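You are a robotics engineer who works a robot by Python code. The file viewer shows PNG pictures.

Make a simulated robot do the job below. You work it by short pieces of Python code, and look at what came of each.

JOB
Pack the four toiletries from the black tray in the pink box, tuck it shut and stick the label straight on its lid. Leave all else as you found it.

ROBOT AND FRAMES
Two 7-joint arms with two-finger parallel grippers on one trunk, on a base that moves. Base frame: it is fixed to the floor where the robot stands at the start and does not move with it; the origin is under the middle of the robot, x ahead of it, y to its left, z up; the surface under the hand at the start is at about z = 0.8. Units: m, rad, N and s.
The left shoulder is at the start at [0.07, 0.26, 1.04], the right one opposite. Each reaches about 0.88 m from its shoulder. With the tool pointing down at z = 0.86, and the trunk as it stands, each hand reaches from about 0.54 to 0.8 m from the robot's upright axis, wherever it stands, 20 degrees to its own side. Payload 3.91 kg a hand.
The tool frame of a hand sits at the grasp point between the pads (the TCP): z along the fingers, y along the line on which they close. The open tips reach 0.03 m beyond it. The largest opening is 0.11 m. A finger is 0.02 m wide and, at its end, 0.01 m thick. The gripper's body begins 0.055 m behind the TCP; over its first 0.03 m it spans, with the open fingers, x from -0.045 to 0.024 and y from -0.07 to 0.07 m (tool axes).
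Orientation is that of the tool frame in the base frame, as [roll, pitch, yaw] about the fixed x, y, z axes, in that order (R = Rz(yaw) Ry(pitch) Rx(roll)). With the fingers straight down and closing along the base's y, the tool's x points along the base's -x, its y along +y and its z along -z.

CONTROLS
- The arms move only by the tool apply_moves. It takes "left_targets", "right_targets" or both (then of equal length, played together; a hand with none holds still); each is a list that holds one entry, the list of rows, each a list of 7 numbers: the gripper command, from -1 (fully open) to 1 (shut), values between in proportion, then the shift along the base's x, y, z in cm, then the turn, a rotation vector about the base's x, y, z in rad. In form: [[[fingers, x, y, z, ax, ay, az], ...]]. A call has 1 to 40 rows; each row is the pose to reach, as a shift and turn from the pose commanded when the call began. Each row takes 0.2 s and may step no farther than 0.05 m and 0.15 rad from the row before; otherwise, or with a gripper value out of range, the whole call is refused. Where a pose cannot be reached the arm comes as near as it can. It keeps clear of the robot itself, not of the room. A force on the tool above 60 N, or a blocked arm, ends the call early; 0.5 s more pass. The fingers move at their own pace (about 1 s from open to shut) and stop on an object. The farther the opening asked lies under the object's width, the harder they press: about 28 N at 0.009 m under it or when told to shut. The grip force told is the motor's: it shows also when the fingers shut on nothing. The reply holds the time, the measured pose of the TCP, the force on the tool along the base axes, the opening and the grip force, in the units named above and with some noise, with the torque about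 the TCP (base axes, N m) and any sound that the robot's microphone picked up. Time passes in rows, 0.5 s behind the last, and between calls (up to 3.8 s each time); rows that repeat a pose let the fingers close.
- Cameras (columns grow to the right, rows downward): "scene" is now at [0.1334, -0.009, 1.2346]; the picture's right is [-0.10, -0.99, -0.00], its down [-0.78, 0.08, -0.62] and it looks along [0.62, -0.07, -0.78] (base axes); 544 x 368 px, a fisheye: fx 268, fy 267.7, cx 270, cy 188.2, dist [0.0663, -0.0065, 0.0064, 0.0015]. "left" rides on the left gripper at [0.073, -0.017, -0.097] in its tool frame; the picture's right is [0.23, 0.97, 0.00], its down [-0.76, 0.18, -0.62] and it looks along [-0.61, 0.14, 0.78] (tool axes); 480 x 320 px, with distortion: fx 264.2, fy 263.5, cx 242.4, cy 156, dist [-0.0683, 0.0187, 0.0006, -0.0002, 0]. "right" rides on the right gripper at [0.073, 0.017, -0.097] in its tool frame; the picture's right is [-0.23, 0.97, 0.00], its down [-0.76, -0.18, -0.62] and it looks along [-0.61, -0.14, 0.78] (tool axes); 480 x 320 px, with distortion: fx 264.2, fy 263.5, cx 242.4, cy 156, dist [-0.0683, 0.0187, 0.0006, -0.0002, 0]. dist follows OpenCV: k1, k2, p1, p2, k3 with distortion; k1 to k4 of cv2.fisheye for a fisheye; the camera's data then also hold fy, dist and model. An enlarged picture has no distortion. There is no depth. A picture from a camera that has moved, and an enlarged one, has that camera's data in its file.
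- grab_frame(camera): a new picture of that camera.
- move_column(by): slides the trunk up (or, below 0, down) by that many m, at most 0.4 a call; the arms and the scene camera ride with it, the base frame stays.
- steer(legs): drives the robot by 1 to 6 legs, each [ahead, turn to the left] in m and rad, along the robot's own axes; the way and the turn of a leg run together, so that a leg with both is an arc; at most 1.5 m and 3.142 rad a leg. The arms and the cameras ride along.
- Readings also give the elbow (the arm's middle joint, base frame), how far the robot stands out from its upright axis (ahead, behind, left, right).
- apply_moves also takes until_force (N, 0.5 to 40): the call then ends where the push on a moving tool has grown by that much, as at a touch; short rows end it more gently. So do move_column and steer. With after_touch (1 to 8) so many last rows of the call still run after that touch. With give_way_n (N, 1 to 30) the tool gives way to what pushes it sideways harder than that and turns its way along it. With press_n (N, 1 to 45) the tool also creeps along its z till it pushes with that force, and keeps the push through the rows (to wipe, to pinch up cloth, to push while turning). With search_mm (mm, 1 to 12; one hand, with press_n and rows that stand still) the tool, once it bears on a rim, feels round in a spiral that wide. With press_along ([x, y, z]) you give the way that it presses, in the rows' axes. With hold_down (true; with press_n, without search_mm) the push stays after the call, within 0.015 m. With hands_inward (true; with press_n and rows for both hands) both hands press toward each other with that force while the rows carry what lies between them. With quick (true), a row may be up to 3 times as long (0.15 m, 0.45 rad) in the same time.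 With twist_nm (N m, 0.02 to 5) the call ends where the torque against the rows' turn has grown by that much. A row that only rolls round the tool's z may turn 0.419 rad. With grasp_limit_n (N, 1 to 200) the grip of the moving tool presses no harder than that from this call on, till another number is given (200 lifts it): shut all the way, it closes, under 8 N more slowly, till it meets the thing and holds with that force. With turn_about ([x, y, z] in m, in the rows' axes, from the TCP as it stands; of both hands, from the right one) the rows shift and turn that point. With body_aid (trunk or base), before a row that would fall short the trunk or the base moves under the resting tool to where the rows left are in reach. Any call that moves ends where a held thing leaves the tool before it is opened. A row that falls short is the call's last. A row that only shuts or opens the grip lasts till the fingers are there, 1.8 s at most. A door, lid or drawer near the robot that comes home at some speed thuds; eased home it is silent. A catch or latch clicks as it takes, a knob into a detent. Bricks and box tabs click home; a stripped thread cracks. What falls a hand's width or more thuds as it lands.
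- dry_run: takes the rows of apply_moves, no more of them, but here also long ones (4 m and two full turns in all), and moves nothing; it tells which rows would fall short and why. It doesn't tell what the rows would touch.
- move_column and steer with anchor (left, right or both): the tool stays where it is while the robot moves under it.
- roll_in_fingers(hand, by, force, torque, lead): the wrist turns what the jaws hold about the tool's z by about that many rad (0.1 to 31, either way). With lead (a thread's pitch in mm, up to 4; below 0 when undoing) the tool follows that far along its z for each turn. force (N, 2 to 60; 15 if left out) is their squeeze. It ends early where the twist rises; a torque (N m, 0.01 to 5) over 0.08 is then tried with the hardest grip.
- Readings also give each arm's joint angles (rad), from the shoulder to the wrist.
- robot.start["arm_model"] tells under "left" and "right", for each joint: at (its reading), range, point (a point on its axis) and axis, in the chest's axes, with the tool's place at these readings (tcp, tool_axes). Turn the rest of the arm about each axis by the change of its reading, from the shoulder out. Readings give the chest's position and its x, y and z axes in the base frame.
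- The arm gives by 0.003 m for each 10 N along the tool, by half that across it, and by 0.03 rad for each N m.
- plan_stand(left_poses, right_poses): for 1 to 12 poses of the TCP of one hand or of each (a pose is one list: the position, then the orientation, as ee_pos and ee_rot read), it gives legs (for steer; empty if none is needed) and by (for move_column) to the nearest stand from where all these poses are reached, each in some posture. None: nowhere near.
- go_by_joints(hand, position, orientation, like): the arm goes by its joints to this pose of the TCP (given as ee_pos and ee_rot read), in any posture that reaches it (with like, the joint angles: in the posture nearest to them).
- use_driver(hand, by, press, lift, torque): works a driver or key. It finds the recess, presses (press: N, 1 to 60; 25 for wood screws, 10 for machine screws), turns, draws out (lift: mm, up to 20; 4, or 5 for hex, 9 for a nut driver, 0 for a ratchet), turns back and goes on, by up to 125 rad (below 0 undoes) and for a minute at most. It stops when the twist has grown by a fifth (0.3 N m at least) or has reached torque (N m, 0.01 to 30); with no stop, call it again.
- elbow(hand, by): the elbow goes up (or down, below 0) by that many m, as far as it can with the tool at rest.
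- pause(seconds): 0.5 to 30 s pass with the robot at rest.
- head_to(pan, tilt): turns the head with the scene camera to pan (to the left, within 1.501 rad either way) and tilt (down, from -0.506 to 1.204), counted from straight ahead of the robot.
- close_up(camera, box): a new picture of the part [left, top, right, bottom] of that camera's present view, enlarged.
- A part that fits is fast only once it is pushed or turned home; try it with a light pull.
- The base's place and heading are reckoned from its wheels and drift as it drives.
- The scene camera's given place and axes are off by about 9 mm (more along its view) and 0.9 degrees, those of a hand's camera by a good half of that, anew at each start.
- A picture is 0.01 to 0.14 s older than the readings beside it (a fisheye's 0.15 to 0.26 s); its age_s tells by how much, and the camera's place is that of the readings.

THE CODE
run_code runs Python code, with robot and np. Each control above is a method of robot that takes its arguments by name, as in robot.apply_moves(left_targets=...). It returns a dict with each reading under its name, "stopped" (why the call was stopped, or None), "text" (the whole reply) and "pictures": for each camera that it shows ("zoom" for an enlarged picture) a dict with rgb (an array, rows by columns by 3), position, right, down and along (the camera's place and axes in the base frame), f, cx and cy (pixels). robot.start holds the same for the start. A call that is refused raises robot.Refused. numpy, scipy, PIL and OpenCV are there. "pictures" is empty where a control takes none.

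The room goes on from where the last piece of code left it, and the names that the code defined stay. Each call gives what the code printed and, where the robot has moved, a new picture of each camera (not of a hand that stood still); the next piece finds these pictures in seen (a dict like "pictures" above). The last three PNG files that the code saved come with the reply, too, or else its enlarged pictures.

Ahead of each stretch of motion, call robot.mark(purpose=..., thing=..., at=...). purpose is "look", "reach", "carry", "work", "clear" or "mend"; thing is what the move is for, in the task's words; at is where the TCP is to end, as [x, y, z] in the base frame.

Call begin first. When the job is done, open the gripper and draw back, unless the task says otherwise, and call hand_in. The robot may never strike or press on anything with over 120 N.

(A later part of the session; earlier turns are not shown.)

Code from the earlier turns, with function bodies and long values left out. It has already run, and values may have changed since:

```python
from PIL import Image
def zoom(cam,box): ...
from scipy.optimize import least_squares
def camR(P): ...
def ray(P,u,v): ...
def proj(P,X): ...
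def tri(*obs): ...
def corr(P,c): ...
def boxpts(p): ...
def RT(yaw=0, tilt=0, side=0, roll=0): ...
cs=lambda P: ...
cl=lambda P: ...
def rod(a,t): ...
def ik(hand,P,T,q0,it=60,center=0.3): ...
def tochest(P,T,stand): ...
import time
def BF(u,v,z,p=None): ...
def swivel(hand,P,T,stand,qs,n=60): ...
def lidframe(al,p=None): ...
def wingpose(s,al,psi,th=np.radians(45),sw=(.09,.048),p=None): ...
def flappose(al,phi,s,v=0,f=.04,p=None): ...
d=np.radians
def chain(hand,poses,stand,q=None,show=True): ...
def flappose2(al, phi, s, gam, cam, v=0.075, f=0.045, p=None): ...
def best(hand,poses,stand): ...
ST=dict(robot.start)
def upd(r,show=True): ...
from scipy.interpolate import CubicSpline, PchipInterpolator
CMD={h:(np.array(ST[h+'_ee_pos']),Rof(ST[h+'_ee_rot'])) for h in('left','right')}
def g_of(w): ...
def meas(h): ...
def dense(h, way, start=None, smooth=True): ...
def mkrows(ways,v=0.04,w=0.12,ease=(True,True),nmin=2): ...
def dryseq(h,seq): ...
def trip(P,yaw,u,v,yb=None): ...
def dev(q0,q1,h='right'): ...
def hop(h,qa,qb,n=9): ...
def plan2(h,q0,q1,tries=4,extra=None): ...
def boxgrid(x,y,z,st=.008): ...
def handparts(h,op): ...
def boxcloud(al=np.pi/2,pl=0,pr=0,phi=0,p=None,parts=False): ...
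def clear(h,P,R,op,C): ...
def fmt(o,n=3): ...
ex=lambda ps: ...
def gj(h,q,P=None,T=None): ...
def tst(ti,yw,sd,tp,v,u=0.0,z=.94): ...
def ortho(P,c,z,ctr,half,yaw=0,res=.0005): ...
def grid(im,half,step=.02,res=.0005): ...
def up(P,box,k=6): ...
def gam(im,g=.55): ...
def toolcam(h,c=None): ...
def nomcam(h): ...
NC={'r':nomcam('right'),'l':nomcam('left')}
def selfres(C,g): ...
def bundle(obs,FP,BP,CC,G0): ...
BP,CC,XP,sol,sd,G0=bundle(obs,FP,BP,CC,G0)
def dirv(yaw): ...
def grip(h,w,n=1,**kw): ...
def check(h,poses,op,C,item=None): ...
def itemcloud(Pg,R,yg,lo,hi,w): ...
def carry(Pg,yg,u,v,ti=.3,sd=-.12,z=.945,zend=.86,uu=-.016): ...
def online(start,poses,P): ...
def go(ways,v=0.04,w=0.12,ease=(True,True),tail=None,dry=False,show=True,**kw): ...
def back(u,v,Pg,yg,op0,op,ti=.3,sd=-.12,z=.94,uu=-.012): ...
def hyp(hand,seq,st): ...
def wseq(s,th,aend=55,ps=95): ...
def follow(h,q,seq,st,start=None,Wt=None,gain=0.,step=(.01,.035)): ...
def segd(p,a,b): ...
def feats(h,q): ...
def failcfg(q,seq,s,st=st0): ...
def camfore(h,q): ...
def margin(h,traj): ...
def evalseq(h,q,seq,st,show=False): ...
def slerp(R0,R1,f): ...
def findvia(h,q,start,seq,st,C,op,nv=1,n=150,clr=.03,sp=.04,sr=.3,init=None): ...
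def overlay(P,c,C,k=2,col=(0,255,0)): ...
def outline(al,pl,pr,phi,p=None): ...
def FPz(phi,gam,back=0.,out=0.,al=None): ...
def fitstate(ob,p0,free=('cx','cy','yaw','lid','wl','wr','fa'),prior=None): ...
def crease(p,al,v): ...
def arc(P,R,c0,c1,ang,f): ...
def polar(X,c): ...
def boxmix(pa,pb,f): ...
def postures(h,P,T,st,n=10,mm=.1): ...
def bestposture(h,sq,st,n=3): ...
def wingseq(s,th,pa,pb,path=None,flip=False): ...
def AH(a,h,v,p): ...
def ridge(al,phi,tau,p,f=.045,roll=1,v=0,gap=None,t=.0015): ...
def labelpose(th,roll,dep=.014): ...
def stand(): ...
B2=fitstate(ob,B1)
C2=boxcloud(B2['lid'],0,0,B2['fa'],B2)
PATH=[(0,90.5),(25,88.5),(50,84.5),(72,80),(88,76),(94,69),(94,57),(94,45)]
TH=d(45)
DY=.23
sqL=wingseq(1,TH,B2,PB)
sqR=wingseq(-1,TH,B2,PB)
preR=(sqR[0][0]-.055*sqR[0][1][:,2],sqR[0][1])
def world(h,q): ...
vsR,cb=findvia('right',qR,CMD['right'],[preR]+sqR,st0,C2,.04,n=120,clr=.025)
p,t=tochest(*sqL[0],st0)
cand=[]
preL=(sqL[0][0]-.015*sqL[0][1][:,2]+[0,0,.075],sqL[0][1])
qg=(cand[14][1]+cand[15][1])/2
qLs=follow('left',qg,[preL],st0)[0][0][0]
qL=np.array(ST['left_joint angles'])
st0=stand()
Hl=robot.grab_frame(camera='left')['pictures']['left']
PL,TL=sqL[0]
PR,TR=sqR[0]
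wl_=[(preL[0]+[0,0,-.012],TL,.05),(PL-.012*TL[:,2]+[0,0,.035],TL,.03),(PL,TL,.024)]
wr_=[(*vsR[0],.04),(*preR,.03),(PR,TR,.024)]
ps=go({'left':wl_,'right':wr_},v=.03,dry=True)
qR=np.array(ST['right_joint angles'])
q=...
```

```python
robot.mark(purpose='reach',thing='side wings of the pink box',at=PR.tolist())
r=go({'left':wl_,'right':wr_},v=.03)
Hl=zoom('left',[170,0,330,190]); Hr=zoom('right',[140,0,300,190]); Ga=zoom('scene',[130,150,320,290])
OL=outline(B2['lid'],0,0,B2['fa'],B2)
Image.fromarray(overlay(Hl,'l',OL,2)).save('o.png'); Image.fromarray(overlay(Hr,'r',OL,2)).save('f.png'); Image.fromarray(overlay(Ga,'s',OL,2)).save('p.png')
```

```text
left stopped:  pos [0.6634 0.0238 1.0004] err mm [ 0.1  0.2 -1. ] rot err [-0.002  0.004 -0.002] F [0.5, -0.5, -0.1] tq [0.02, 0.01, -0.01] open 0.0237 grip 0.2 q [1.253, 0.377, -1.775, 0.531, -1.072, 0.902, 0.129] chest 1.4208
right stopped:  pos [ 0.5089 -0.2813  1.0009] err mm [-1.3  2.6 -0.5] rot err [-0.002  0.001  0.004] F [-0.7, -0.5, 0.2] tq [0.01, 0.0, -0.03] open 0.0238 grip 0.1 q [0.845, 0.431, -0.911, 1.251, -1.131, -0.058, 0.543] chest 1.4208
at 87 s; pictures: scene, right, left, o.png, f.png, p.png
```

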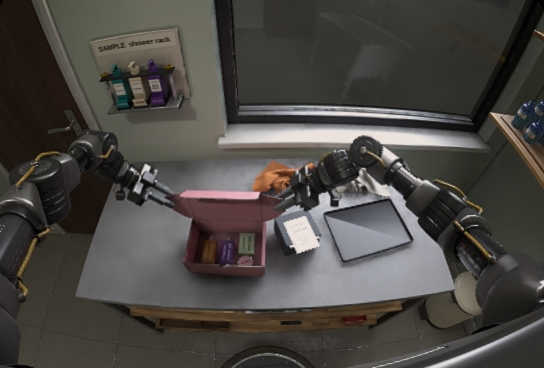

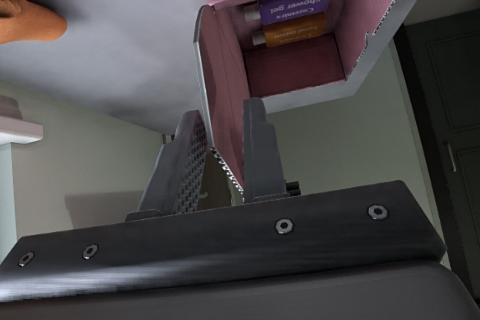

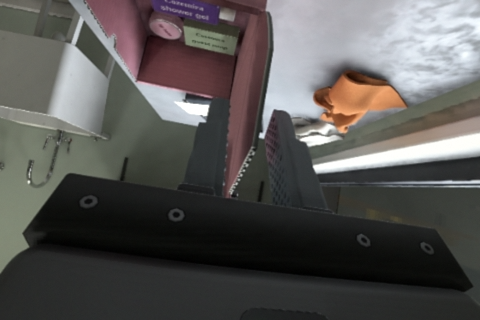

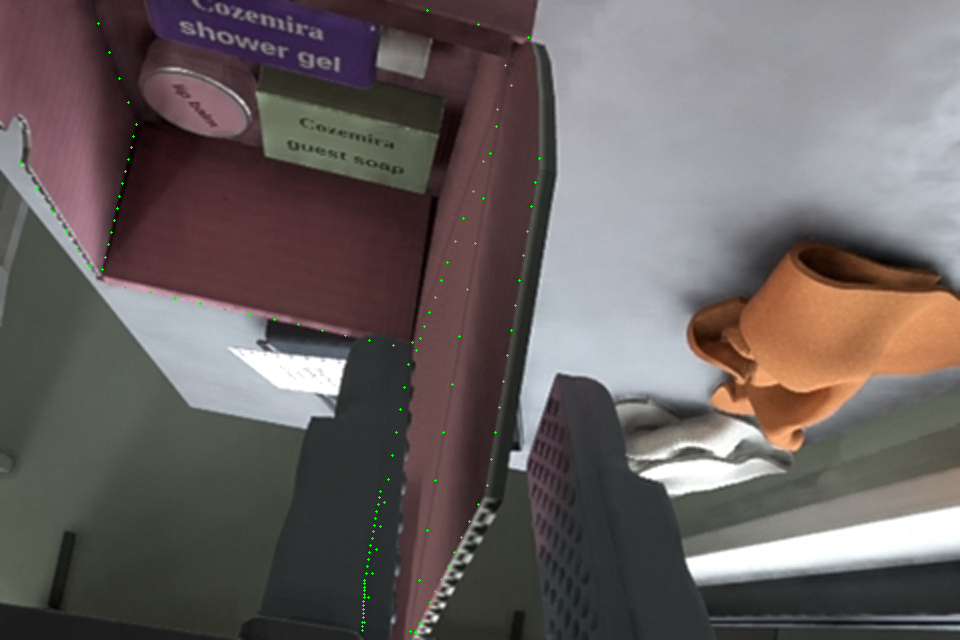

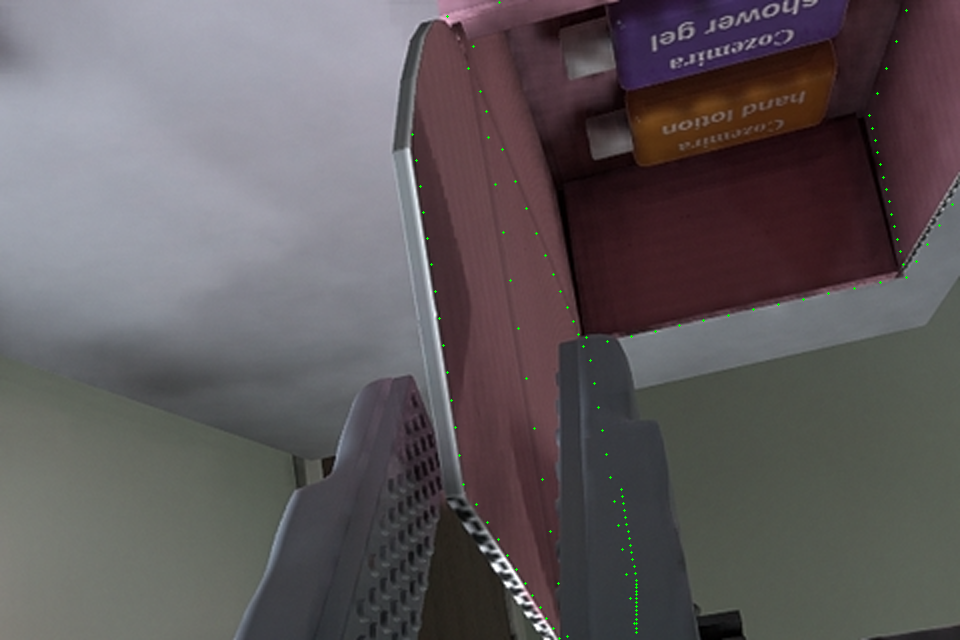

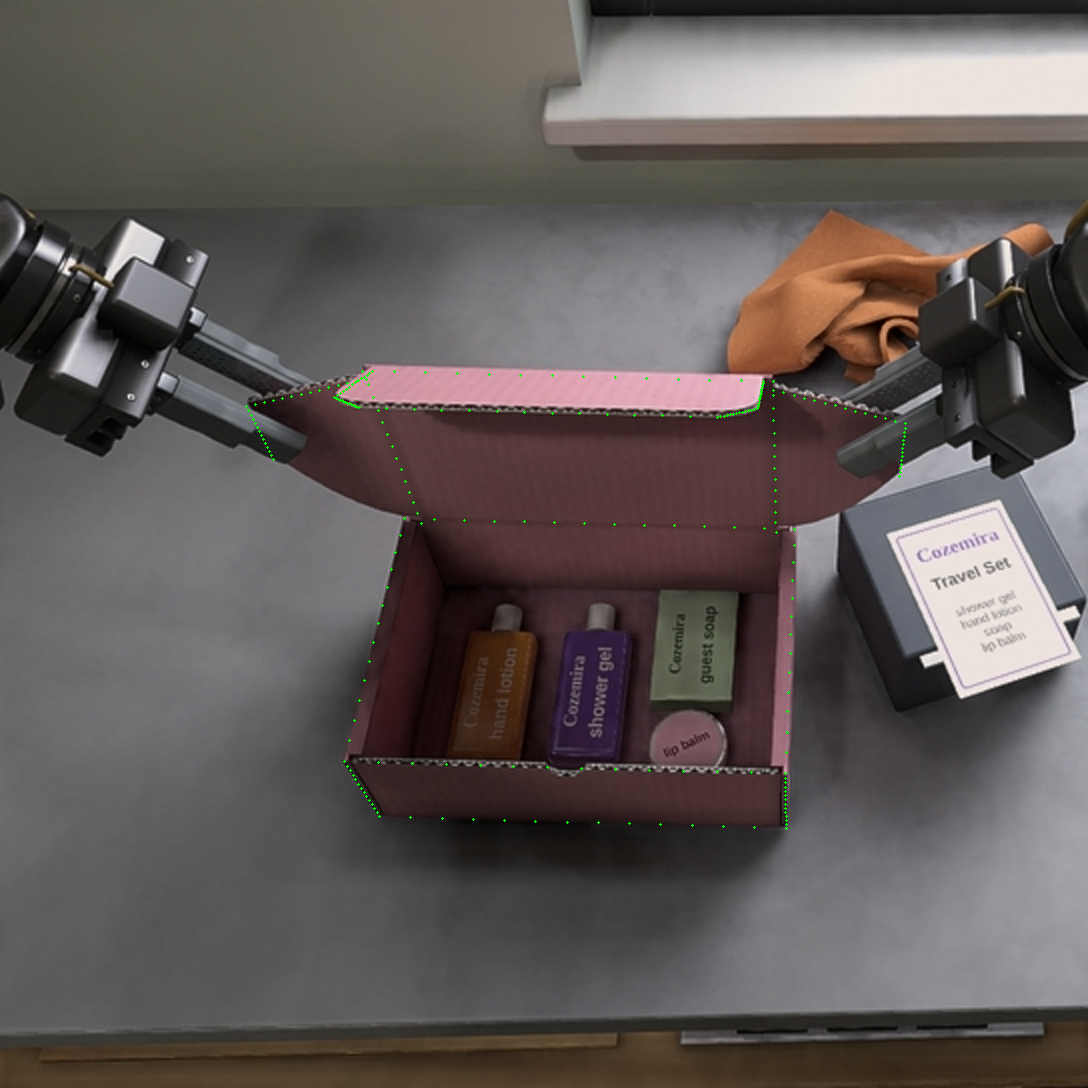

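```python
def toolfromcam(c,P):
    R=camR(P)@camR(NC[c]).T; return np.array(P['position'])-R@NC[c]['position'],R
for h,Hs_ in(('left',[Hl,seen['left']]),('right',[Hr,seen['right']])):
    est=[toolfromcam(h[0],P)[0] for P in Hs_]+[meas(h)[0]]; print(h,((np.array(est)-CMD[h][0])*1000).round(1))
h_,e_,n_,y_=lidframe(d(90.5),B2); OFF={}
for h,P,s,pts in(('left',Hl,1,[(547,172),(494,500)]),('right',Hr,-1,[(402,151),(455,497)])):
    for (u,v),ss in zip(pts,(B2['s1'],B2['s2'])):
        o,dv=ray(corr(P,CC[h[0]]),u/2-.25,v/2-.25); t=(B2['hw']+B2['ww']-(o-h_)@(s*y_))/(dv@(s*y_)); X=o+t*dv-h_; print(h,'s err %.1f  n off %.1f'%((X@e_-ss)*1000,X@n_*1000))
```

```text
left [[ 0.7  1.3 -1. ]
 [ 0.7  1.3 -1. ]
 [ 0.1  0.2 -1. ]]
right [[ 0.9  3.  -0.5]
 [ 0.9  3.  -0.5]
 [-1.3  2.6 -0.5]]
left s err 1.9  n off -1.6
left s err 2.0  n off -1.5
right s err 2.1  n off -1.8
right s err 1.6  n off -1.4
at 87 s; pictures: none, as the robot has not moved
```

```python
def lidframe(al,p=None):
    p=p or BP; Rz=rod([0,0,1],p['yaw']); h=BF(p['D']/2-p.get('ho',.003),0,p['z0']+p['H'],p)
    e=Rz@np.array([-np.cos(al),0,np.sin(al)]); n=Rz@np.array([-np.sin(al),0,-np.cos(al)]); y=Rz@np.array([0,1.,0]); return h,e,n,y
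CMD['right']=(CMD['right'][0]+[0,.0028,-.0005],CMD['right'][1]); CMD['left']=(CMD['left'][0]+[.0004,.0008,-.001],CMD['left'][1])
B3=dict(B2,ho=.0014,z0=B2['z0']+.0018); PB=dict(B3,yaw=B3['yaw']+DY,z0=B3['z0']+.001)
def boxmix(pa,pb,f): return dict(pa,**{k:pa[k]+(pb[k]-pa[k])*f for k in('cx','cy','yaw','z0')})
SW=(.0955,.043)
ps_,as_=np.array(PATH).T; tt_=np.arange(len(PATH)); fps,fas=PchipInterpolator(tt_,ps_),PchipInterpolator(tt_,as_)
def wp(s,t): return wingpose(s,d(float(fas(t))),d(float(fps(t))),TH,SW,boxmix(B3,PB,min(1,float(fps(t))/88)))
def wway(ts): return {h:[(*wp(s,t),None) for t in ts] for h,s in(('left',1),('right',-1))}
w0=wway([0]); w0={h:[(a,b,.012) for a,b,c in w0[h]] for h in w0}
go(w0,v=.01)
grip(['left','right'],0,grasp_limit_n=22)
go(wway(np.arange(.25,7.01,.25)),dry=True)
robot.mark(purpose='work',thing='side wings and lid of the pink box',at=wp(-1,7)[0].tolist())
r=go(wway(np.arange(.2,2.01,.2)),w=.085)
Ga=zoom('scene',[130,150,320,290]); Bx=boxmix(B3,PB,50/88)
Image.fromarray(overlay(Ga,'s',outline(d(84.5),d(50),d(50),B2['fa'],dict(Bx,z0=B2['z0'])),2)).save('p.png')
```

```text
left stopped:  pos [0.6653 0.0203 1.0038] err mm [ 0.5 -2.5  2.1] rot err [-0.002  0.004 -0.002] F [0.0, -0.5, 0.5] tq [-0.03, -0.05, -0.01] open 0.012 grip 0.0 q [1.258, 0.372, -1.782, 0.525, -1.07, 0.909, 0.133] chest 1.4208
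right stopped:  pos [ 0.5107 -0.2866  1.0024] err mm [-0.9 -2.   0.7] rot err [-0.002  0.001  0.003] F [0.9, -0.3, -0.4] tq [0.02, -0.01, -0.02] open 0.0117 grip 0.0 q [0.852, 0.431, -0.913, 1.236, -1.134, -0.049, 0.536] chest 1.4208
left stopped None open 0.0025 grip 27.8 F [-0.3, -0.5, -0.6] tq [0.04, 0.0, 0.02] [0.6654, 0.0206, 1.0036]
right stopped None open 0.0023 grip 22.2 F [0.9, -0.5, 0.5] tq [-0.06, -0.03, -0.03] [0.513, -0.2868, 1.0028]
22 rows; DRY: every row is in reach
left stopped:  pos [0.5828 0.0378 0.998 ] err mm [ 0.2 -1.1  1. ] rot err [ 0.004  0.003 -0.005] F [0.6, -0.7, 0.6] tq [0.19, 0.07, -0.06] open 0.0024 grip 27.5 q [0.471, 0.836, -0.897, 1.847, -0.469, -0.492, 0.974] chest 1.4208
right stopped:  pos [ 0.4854 -0.2438  0.9986] err mm [-0.4 -1.3  1.6] rot err [-0.002 -0.003  0.004] F [0.0, 0.0, 0.9] tq [-0.02, 0.01, 0.13] open 0.0024 grip 22.5 q [0.429, 0.428, -0.827, 1.806, -0.483, -0.831, 0.801] chest 1.4208
at 92 s; pictures: scene, right, left, p.png
```

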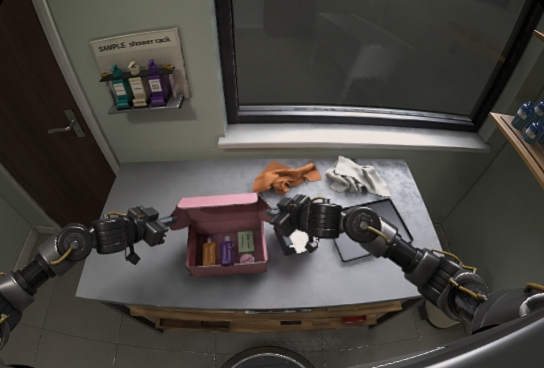

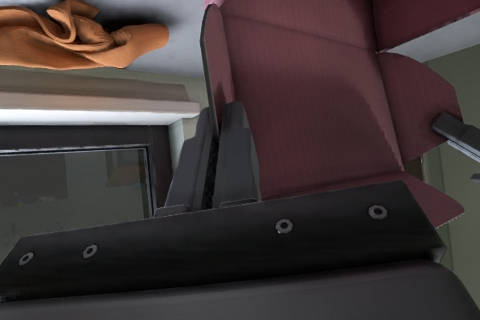

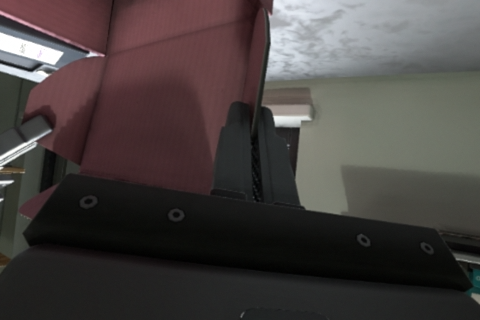

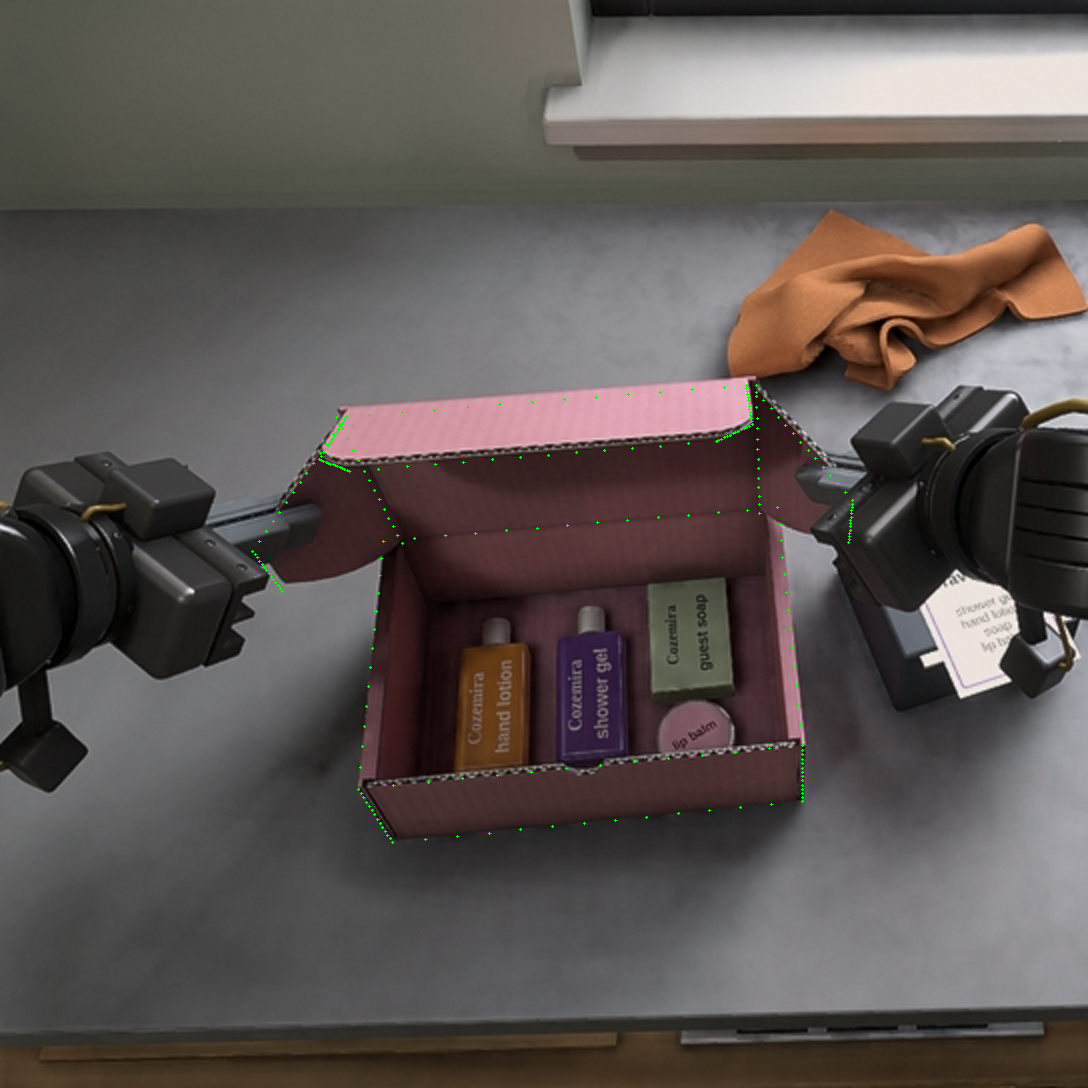

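```python
r=go(wway(np.arange(2.25,5.01,.25)),w=.085)
Ga=zoom('scene',[150,160,310,300])
Image.fromarray(overlay(Ga,'s',outline(d(69),d(94),d(94),B2['fa'],dict(PB,z0=B2['z0'])),2)).save('p.png')
Hl=zoom('left',[170,0,350,130]); Hr=zoom('right',[120,0,300,130]); Image.fromarray(gam(np.hstack([Hl['rgb'],Hr['rgb']]),.7)).save('o.png')
```

```text
left stopped:  pos [0.5165 0.0073 0.973 ] err mm [-1.5 -2.2  1. ] rot err [-0.     0.002  0.001] F [0.7, -1.4, 0.9] tq [-0.01, 0.06, -0.15] open 0.0024 grip 27.2 q [0.061, 0.269, -0.988, 1.826, 1.15, -0.628, 0.054] chest 1.4209
right stopped:  pos [ 0.4702 -0.1933  0.9738] err mm [-0.4 -2.3  1.8] rot err [-0.001 -0.     0.002] F [1.1, 1.5, 0.3] tq [-0.07, 0.02, 0.16] open 0.0024 grip 22.1 q [0.284, 0.094, -1.292, 1.581, 1.154, -0.698, 0.157] chest 1.4209
at 95 s; pictures: scene, right, left, p.png, o.png
```

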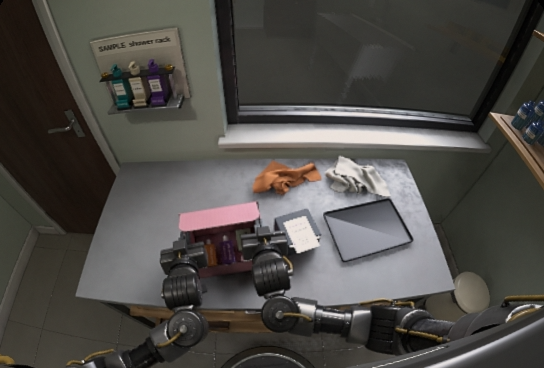

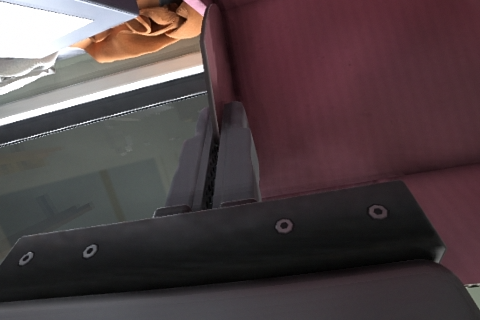

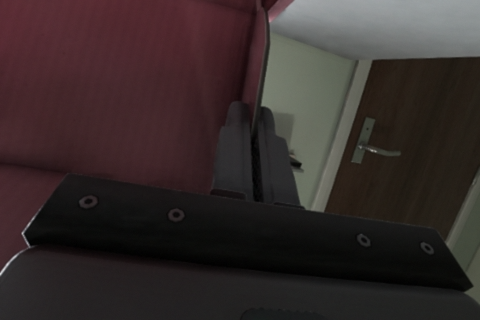

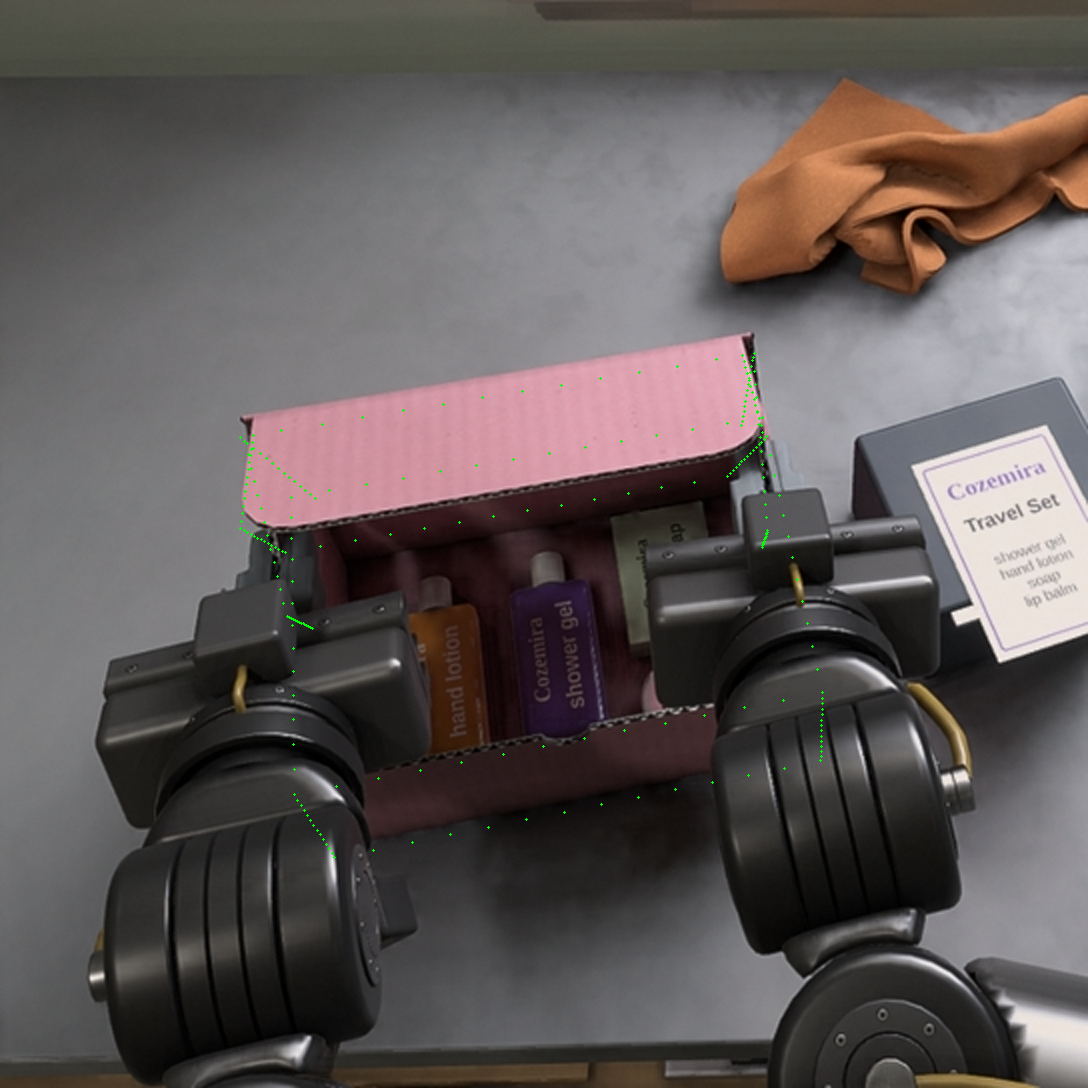

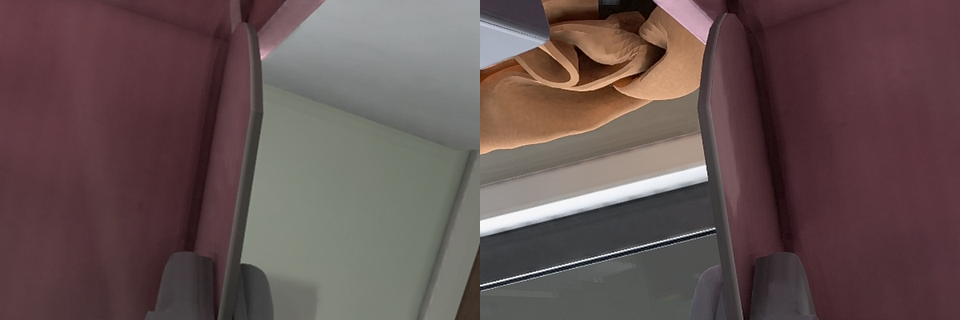

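```python
r=go(wway(np.arange(5.25,6.01,.25)),w=.07,ease=(True,False))
if max(np.linalg.norm(r[h+'_contact_force']) for h in('left','right'))<7 and r['stopped'] is None:
    r=go(wway(np.arange(6.25,7.01,.25)),w=.07,ease=(False,True))
Ga=zoom('scene',[150,170,310,310])
Image.fromarray(overlay(Ga,'s',outline(d(46),d(94),d(94),B2['fa'],PB),2)).save('p.png')
Hl=zoom('left',[170,0,350,130]); Hr=zoom('right',[120,0,300,130]); Image.fromarray(gam(np.hstack([Hl['rgb'],Hr['rgb']]),.7)).save('o.png')
```

```text
left stopped:  pos [0.5019 0.0119 0.9509] err mm [-0.8 -1.2  1.9] rot err [ 0.002  0.003 -0.01 ] F [-0.7, -0.7, -0.4] tq [0.02, 0.02, -0.19] open 0.0024 grip 27.2 q [0.012, 0.267, -1.042, 1.649, 1.147, -0.29, 0.234] chest 1.4209
right stopped:  pos [ 0.4547 -0.1895  0.9506] err mm [-0.6 -2.1  1.6] rot err [-0.     0.005  0.003] F [0.5, 0.6, 1.8] tq [-0.01, 0.13, 0.11] open 0.0024 grip 22.6 q [0.23, 0.084, -1.351, 1.403, 1.183, -0.377, 0.314] chest 1.4209
left stopped:  pos [0.4935 0.0146 0.9266] err mm [ 0.4 -0.8  1.1] rot err [ 0.005  0.003 -0.006] F [-1.5, -0.8, 0.4] tq [0.12, 0.0, -0.09] open 0.0024 grip 27.1 q [-0.002, 0.204, -1.047, 1.382, 1.187, 0.021, 0.421] chest 1.4209
right stopped:  pos [ 0.4456 -0.1875  0.9277] err mm [-0.1 -2.3  2.2] rot err [-0.001  0.005  0.008] F [1.2, 1.2, 1.3] tq [-0.16, 0.04, 0.11] open 0.0023 grip 22.0 q [0.195, 0.016, -1.36, 1.114, 1.225, -0.072, 0.515] chest 1.4209
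at 97 s; pictures: scene, right, left, p.png, o.png
```

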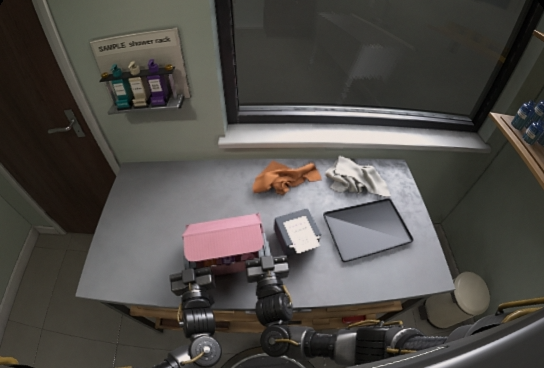

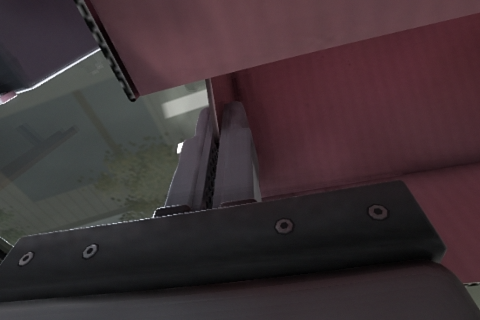

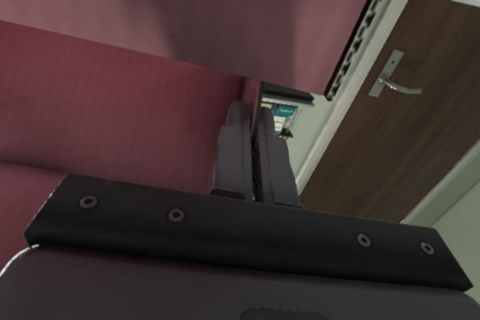

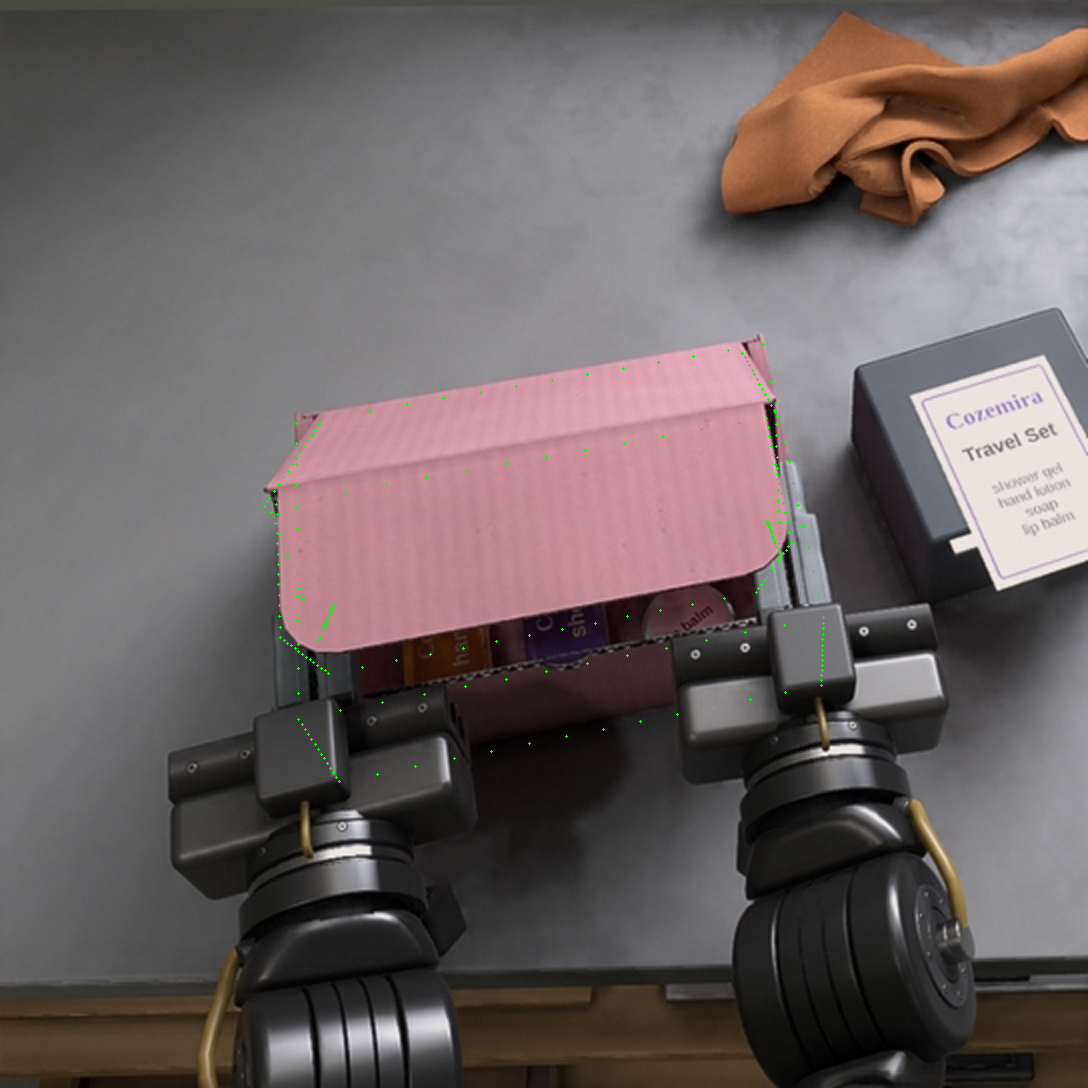

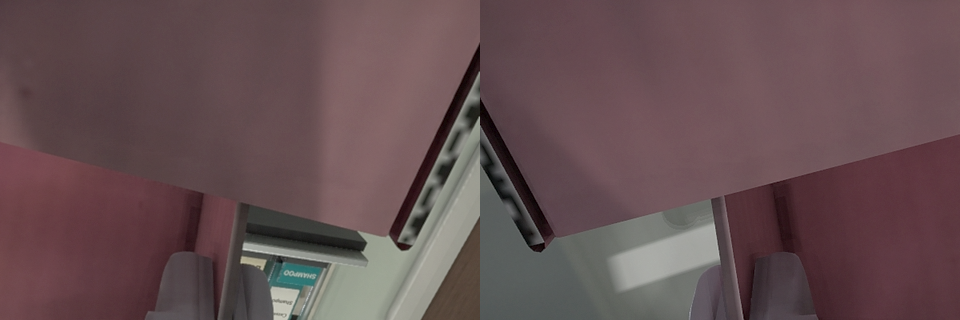

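```python
def boxpts2(p):
    q=boxpts(p); h,e,n,y=lidframe(p['lid'],p); fd=e*np.cos(p['fa'])+n*np.sin(p['fa'])
    for s,nm in((1,'L'),(-1,'R')):
        q['lid0'+nm]=h+s*y*p['hw']; q['lid1'+nm]=h+s*y*p['hw']+e*p['L']; q['f0'+nm]=h+e*p['L']+s*y*p['fw']
        q['f1'+nm]=q['f0'+nm]+fd*(p['FL']-.018); q['f2'+nm]=h+e*p['L']+s*y*(p['fw']-.018)+fd*p['FL']
    q['notchL']=BF(-p['D']/2,.0125,p['z0']+p['H'],p); q['notchR']=BF(-p['D']/2,-.0125,p['z0']+p['H'],p)
    return q
_bp=boxpts
def fit2(ob,p0,free,prior=None):
    global boxpts
    def res(x):
        p=dict(p0,**dict(zip(free,x))); q=boxpts2(p); r=[]
        for c,P,n,u,v,w in ob: r+=list((proj(corr(P,CC[c]),q[n])[0]-[u,v])/P['f']/0.002*w)
        r+=[(xx-p0[k])/3 for k,xx in zip(free,x)]
        for k,(m,s) in (prior or {}).items(): r.append((p[k]-m)/s)
        return np.array(r)
    s=least_squares(res,[p0[k] for k in free],loss='soft_l1'); p=dict(p0,**dict(zip(free,map(float,s.x)))); sd=np.sqrt(np.diag(np.linalg.inv(s.jac.T@s.jac)))
    print({k:(round(p[k],4) if k in('cx','cy','z0') else round(float(np.degrees(p[k])),1)) for k in free},'sd',sd.round(3),'res',s.fun[:2*len(ob)].round(1)); return p
def outline2(p):
    q=boxpts2(p); return [[q[k] for k in ks] for ks in (['FLt','FRt','BRt','BLt','FLt','FLb','FRb','FRt'],['lid0L','lid1L','lid1R','lid0R'],['f0L','f1L','f2L','f2R','f1R','f0R'])]
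ob=[('s',Ga,n,u/2,v/2,w) for n,u,v,w in [('BLt',296,414,1),('BRt',762,335,1),('lid1L',265,491,1),('lid1R',776,401,1),('f2L',335,652,.4),('f2R',745,574,.4),('notchL',524,659,.5),('notchR',598,652,.3)]]
ob+=[('l',Hl,'FLt',404,250,.15),('r',Hr,'FRt',540-480,251,.15)]
B4=fit2(ob,dict(PB,lid=d(48),fa=d(52)),('cx','cy','z0','yaw','lid','fa'),{'z0':(.8036,.002)})
Image.fromarray(overlay(Ga,'s',outline2(B4),2)).save('p.png')
print(tri((cl(Hl),404,250),(cs(Ga),296/2,414/2))[1]); 
for c,P,u,v,s in(('l',Hl,404,250,1),('r',Hr,60,251,-1)):
    o,dv=ray(corr(P,CC[c]),u,v); y=lidframe(0,B4)[3]; cc=BF(0,0,0,B4); t=(s*B4['W']/2-(o-cc)@y)/(dv@y); X=o+t*dv; print(c,(X-cc)@dirv(B4['yaw']),X[2])
```

```text
{'cx': 0.5252, 'cy': -0.0985, 'z0': 0.8036, 'yaw': -13.2, 'lid': 46.2, 'fa': 51.2} sd [0.001 0.001 0.001 0.006 0.009 0.1  ] res [ 0.   0.1 -0.3  0.2 -0.1 -0.2 -0.5  0.1 -0.7  0.4  1.   0.1  2.2  0.3 -0.4 -0.2 -0.5 -0.5  0.2  0.3]
[34.3, 34.3]
l -0.07838758053677859 0.8849598714274526
r -0.07674641362348357 0.8846592487480797
at 97 s; pictures: p.png
```

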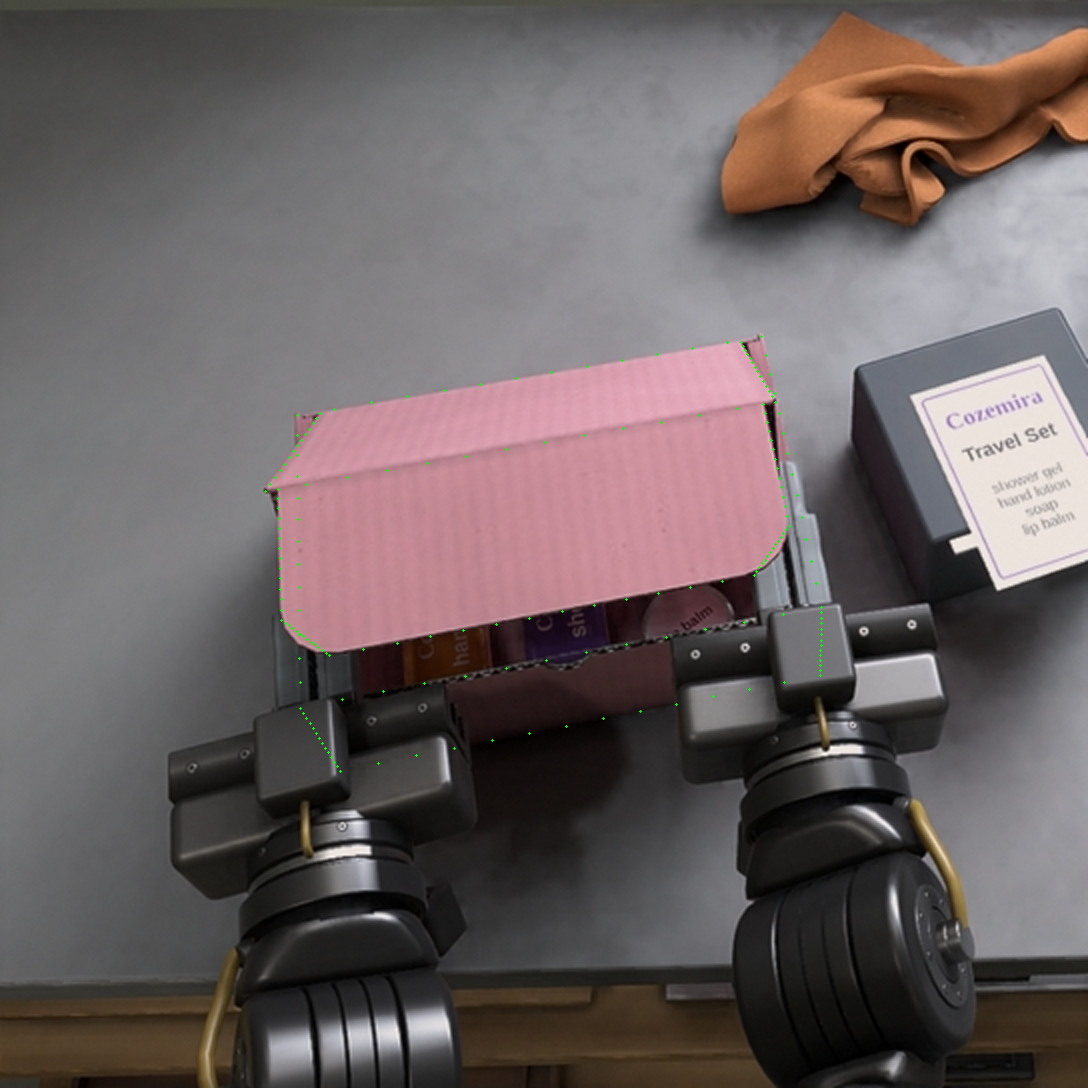

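```python
def AH(a,h,v,p): return BF(p['D']/2-p.get('ho',.003)-a,v,p['z0']+p['H']+h,p)
qL=np.array(ST['left_joint angles']); qR=np.array(ST['right_joint angles']); st0=stand()
GAP=ridge(d(40),d(114),d(25),B4)[2]; print('gap',GAP)
def tuckseq(ro,v=0.005):
    L=[ridge(d(a),d(b),d(t),B4,roll=ro,gap=GAP,v=v)[:2] for a,b,t in((46,57,30),(45,75,28),(43,95,26),(40,114,25),(30,114,35),(20,114,45))]
    return [(L[0][0]+[0,0,.025],L[0][1])]+L
C4=boxcloud(B4['lid'],d(90),d(90),B4['fa'],B4); C4['disp']=C2['disp']
C4['rhand']=np.vstack([v[::3] for v in handparts('right',.003).values()])@CMD['right'][1].T+CMD['right'][0]
P,R=CMD['left']; yb_=lidframe(0,B4)[3]
wd=(P-.04*R[:,2]+yb_*.004,R); qwd=follow('left',qL,[wd],st0)[0][0][0]; print(qwd, fmt(clear('left',*wd,.012,C4),4))
t0=time.time(); RES={}
for ro in(1,-1):
    sq=tuckseq(ro); init=[(wd[0]+yb_*.05+[0,0,.035]-dirv(B4['yaw'])*.01,slerp(wd[1],sq[0][1],.15)),(AH(.17,.15,.12,B4),slerp(wd[1],sq[0][1],.6))]
    vs,cb=findvia('left',qwd,wd,sq,st0,C4,.03,n=170,clr=.016,init=init); RES[ro]=vs; print(ro,cb,time.time()-t0); print(evalseq('left',qwd,vs+sq,st0,True)[:3])
```

```text
gap 0.047687608091557726
[-0.0756  0.2167 -1.0763  1.442   1.245   0.0628  0.3962] table 12 fingers-wingL 13 fingers-walls 30 fingers-flap 47
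1 5.516305843370128 12.354858636856079
    [0.484 0.093 0.984] [-0.02  0.72 -1.16  1.88  0.97 -0.13  0.38] 0.0 [ 0.08  0.49 -0.3 ]
    [0.514 0.031 1.05 ] [ 1.19  0.63 -1.51  2.11 -1.43 -0.71  1.22] 0.0 [ 0.37  0.46 -0.12]
    [ 0.462 -0.078  1.047] [ 1.51  0.02 -2.06  2.01 -1.45 -0.7   2.2 ] 0.0 [ 0.45  0.24 -0.04]
    [ 0.462 -0.078  1.022] [ 1.46  0.02 -2.09  1.95 -1.41 -0.75  2.15] 0.0 [ 0.44  0.24 -0.06]
    [ 0.466 -0.079  1.006] [ 1.43  0.05 -2.08  1.89 -1.34 -0.74  2.03] 0.0 [ 0.44  0.25 -0.07]
    [ 0.474 -0.081  0.989] [ 1.4   0.08 -2.08  1.82 -1.25 -0.72  1.9 ] 0.0 [ 0.44  0.26 -0.08]
    [ 0.484 -0.084  0.975] [ 1.38  0.09 -2.08  1.76 -1.18 -0.71  1.8 ] 0.0 [ 0.44  0.27 -0.09]
    [ 0.471 -0.081  0.953] [ 1.3   0.01 -2.17  1.75 -1.27 -0.95  1.99] 0.0 [ 0.43  0.24 -0.12]
    [ 0.461 -0.078  0.929] [ 1.18 -0.08 -2.26  1.66 -1.45 -1.16  2.23] 0.0 [ 0.41  0.21 -0.16]
(np.float64(0.006843013117700192), 5, np.float64(0.142))
-1 8.282432963857548 22.699162006378174
    [0.459 0.086 0.955] [-0.15  0.23 -0.97  1.67  1.34 -0.07  0.48] 0.0 [ 0.03  0.32 -0.37]
    [0.439 0.039 1.046] [-0.17 -0.36 -0.45  2.21  1.47 -0.71 -0.28] 0.034 [ 0.04  0.12 -0.35]
    [ 0.462 -0.078  1.047] [ 0.12 -0.36 -0.47  1.75  1.47 -1.03  0.55] 0.082 [ 0.14  0.11 -0.34]
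    [ 0.462 -0.078  1.022] [ 0.1  -0.36 -0.48  1.75  1.47 -1.03  0.56] 0.06 [ 0.13  0.11 -0.34]
    [ 0.466 -0.079  1.006] [ 0.13 -0.36 -0.47  1.7   1.47 -1.05  0.57] 0.053 [ 0.14  0.11 -0.34]
    [ 0.474 -0.081  0.989] [ 0.16 -0.36 -0.45  1.63  1.47 -1.08  0.59] 0.043 [ 0.15  0.12 -0.34]
    [ 0.484 -0.084  0.975] [ 0.19 -0.36 -0.44  1.59  1.47 -1.11  0.6 ] 0.031 [ 0.16  0.12 -0.34]
    [ 0.471 -0.081  0.953] [ 0.03 -0.3  -0.55  1.75  1.29 -0.96  0.79] 0.0 [ 0.11  0.13 -0.36]
    [ 0.461 -0.078  0.929] [-0.09 -0.2  -0.61  1.73  0.98 -0.75  1.16] 0.0 [ 0.06  0.17 -0.37]
(np.float64(-0.08167536326999528), 2, np.float64(0.133))
at 97 s; pictures: none, as the robot has not moved
```

```python
def ridge2(al,phi,tau,p,lam,f=.045,roll=1,v=0,gap=None,t=.0015):
    e=np.array([np.cos(al),np.sin(al)]); no=np.array([-np.sin(al),np.cos(al)]); b=al-phi; fd=np.array([np.cos(b),np.sin(b)]); fo=np.array([-np.sin(b),np.cos(b)])
    Ef=e*p['L']+fd*f+fo*t; yy=np.array([-np.cos(tau),np.sin(tau)])
    if gap is None: gap=(t-Ef@no)/(yy@no)
    return pinchpose(Ef+yy*gap/2,tau,p,lam,roll,v)+(gap,)
def pinchpose(M,tau,p,lam,roll,v):
    R=RT(p['yaw'],tau,roll=roll*np.pi/2)@rod([0,1,0],-roll*lam); K=np.array([roll*.0085,0,.03])
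    return AH(M[0],M[1],v,p)-R@K,R
def tuckseq(ro,lam,v=0.008,taus=(30,28,26,25,35,45)):
    L=[ridge2(d(a),d(b),d(t),B4,lam,roll=ro,gap=GAP,v=v)[:2] for (a,b),t in zip(((46,57),(45,75),(43,95),(40,114),(30,114),(20,114)),taus)]
    return [(L[0][0]+[0,0,.025],L[0][1])]+L
R_=tuckseq(1,d(30))[0][1]; print(R_[:,2],R_[:,0]); t0=time.time()
for ro in(1,-1):
  for lam in(20,32,42):
    sq=tuckseq(ro,d(lam)); init=[(wd[0]+yb_*.05+[0,0,.035]-dirv(B4['yaw'])*.0,slerp(wd[1],sq[0][1],.25)),(AH(.165,.145,.11,B4),slerp(wd[1],sq[0][1],.7))]
    vs,cb=findvia('left',qwd,wd,sq,st0,C4,.03,n=60,clr=.016,init=init); RES[ro,lam]=vs; print(ro,lam,round(cb,2),evalseq('left',qwd,vs+sq,st0)[:3],time.time()-t0)
```

```text
[ 0.3072 -0.5858 -0.75  ] [ 0.4415  0.7859 -0.433 ]
1 20 4.19 (np.float64(0.23434978405363371), 5, np.float64(0.122)) 5.721138000488281
1 32 3.36 (np.float64(0.2005790094420954), 4, np.float64(0.14)) 10.451693773269653
1 42 3.33 (np.float64(0.2416701900494036), 5, np.float64(0.158)) 15.518221378326416
-1 20 7.13 (np.float64(-0.14293062932415124), 2, np.float64(0.091)) 20.70707893371582
-1 32 7.62 (np.float64(-0.052882951632119826), 5, np.float64(0.177)) 25.89090323448181
-1 42 6.91 (np.float64(-0.04533974854353378), 7, np.float64(0.168)) 31.411203384399414
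at 97 s; pictures: none, as the robot has not moved
```

```python
LAM=d(30); FF=.04; VV=.004
GAP=ridge2(d(40),d(114),d(24),B4,LAM,f=FF)[2]; print(GAP)
KEY=[(46,57,30),(45,75,28),(43,95,26),(40,114,24),(32,114,32),(23,114,41)]
def tk(a,b,t,p=None): return ridge2(d(a),d(b),d(t),p or B4,LAM,f=FF,gap=GAP,v=VV)[:2]
sq=[tk(*k) for k in KEY]; sq=[(sq[0][0]+[0,0,.025],sq[0][1])]+sq
def rearpose(al,tau,gap,s,p,v=VV,dz=0):
    Er=np.array([np.cos(al),np.sin(al)])*s+np.array([-np.sin(al),np.cos(al)])*.0015+[0,dz]; yy=np.array([-np.cos(tau),np.sin(tau)])
    return pinchpose(Er-yy*gap/2,tau,p,LAM,1,v)
a_,b_=d(23),d(23-114); Ef=np.array([np.cos(a_),np.sin(a_)])*B4['L']+np.array([np.cos(b_),np.sin(b_)])*FF+np.array([-np.sin(b_),np.cos(b_)])*.0015; SR=(Ef+GAP*np.array([-np.cos(d(41)),np.sin(d(41))]))@[np.cos(a_),np.sin(a_)]; print('rear finger s',SR)
fin=[rearpose(d(22),d(38),.068,SR,B4),rearpose(d(10),d(33),.068,SR,B4),rearpose(0,d(28),.068,SR,B4)]
vs,cb=findvia('left',qwd,wd,sq+fin,st0,C4,.04,n=220,clr=.018,init=RES[1,32]); print(cb,evalseq('left',qwd,vs+sq+fin,st0,True)[:3]); vsL=vs
for k in KEY:
    C=boxcloud(d(k[0]),d(90),d(90),d(k[1]),B4); print(k,fmt(clear('left',*tk(*k),GAP,C),5))
for a,po in zip((22,10,0),fin):
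    C=boxcloud(d(a),d(90),d(90),d(90+a*.7),B4); print(a,fmt(clear('left',*po,.068,C),6))
wayL=[(*wd,.014),(*vs[0],.03),(*vs[1],GAP),(*sq[0],GAP)]
ps=go({'left':wayL},v=.03,dry=True)['left']; Cx=dict(C4); Cx.pop('wingL'); print(check('left',ps,.02,Cx)); print(check('left',ps[6:],GAP,C4)); print(evalseq('left',qL,ps+sq+fin,st0)[:3])
```

```text
0.04300420483365364
rear finger s 0.11450156514145715
    [0.417 0.048 0.981] [ 0.03  0.81 -1.25  2.11  0.7  -0.42  0.43] 0.0 [ 0.09  0.51 -0.28]
    [0.417 0.063 1.019] [ 0.08  0.95 -1.26  2.23  0.59 -0.42  0.45] 0.0 [ 0.1   0.55 -0.24]
    [ 0.466 -0.073  1.047] [ 0.96  0.64 -1.45  2.13 -0.74 -0.87  0.84] 0.0 [ 0.34  0.46 -0.18]
    [ 0.466 -0.073  1.022] [ 0.89  0.64 -1.45  2.08 -0.62 -0.86  0.69] 0.0 [ 0.32  0.46 -0.2 ]
    [ 0.469 -0.073  1.008] [ 0.88  0.64 -1.45  2.02 -0.61 -0.81  0.68] 0.0 [ 0.32  0.46 -0.2 ]
    [ 0.476 -0.075  0.992] [ 0.87  0.63 -1.46  1.96 -0.6  -0.75  0.66] 0.0 [ 0.32  0.46 -0.21]
    [ 0.486 -0.077  0.979] [ 0.87  0.61 -1.45  1.89 -0.61 -0.69  0.66] 0.0 [ 0.32  0.45 -0.21]
    [ 0.474 -0.075  0.961] [ 0.76  0.63 -1.51  1.91 -0.28 -0.8   0.34] 0.0 [ 0.29  0.46 -0.23]
    [ 0.464 -0.072  0.94 ] [ 0.64  0.62 -1.6   1.88  0.18 -0.8  -0.08] 0.0 [ 0.26  0.45 -0.26]
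    [ 0.454 -0.07   0.932] [ 0.64  0.62 -1.59  1.88  0.11 -0.8  -0.01] 0.0 [ 0.26  0.45 -0.26]
    [ 0.448 -0.068  0.913] [ 0.64  0.61 -1.57  1.84 -0.02 -0.77  0.13] 0.0 [ 0.27  0.45 -0.26]
    [ 0.447 -0.068  0.897] [ 0.66  0.59 -1.55  1.78 -0.17 -0.71  0.26] 0.0 [ 0.27  0.45 -0.26]
3.40421123675414 (np.float64(0.24093447866556605), 5, np.float64(0.139))
(46, 57, 30) fingers-flap 1 fingers-lid 15 cam-flap 51 body-flap 56 cam-lid 70
(45, 75, 28) fingers-flap 1 fingers-lid 3 cam-lid 58 cam-flap 59 cam-wingL 65
(43, 95, 26) fingers-lid 1 fingers-flap 1 cam-lid 44 cam-flap 47 cam-wingL 50
(40, 114, 24) fingers-flap 2 fingers-lid 2 cam-lid 32 cam-flap 36 body-lid 36
(32, 114, 32) fingers-flap 2 fingers-lid 2 cam-lid 32 fingers-walls 34 cam-flap 36
(23, 114, 41) fingers-flap 2 fingers-lid 2 fingers-walls 12 cam-lid 32 cam-flap 36
22 fingers-lid 2 fingers-walls 7 fingers-flap 15 cam-lid 35 body-lid 37 body-flap 37
10 fingers-lid 2 fingers-walls 17 fingers-flap 21 cam-lid 38 cam-flap 41 cam-wingL 43
0 fingers-lid 2 fingers-walls 22 fingers-flap 26 cam-walls 36 cam-lid 43 cam-flap 46
20 rows; DRY: every row is in reach
fingers-flap 14@7 | body-flap 23@0 | fingers-walls 29@0 | fingers-lid 36@19 | body-walls 51@0 | body-rhand 53@0
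fingers-flap 17@13 | fingers-lid 40@13 | fingers-wingL 55@0 | fingers-rhand 56@13 | fingers-walls 63@0 | cam-flap 66@13
(np.float64(0.20190011002212804), 4, np.float64(0.139))
at 97 s; pictures: scene
```

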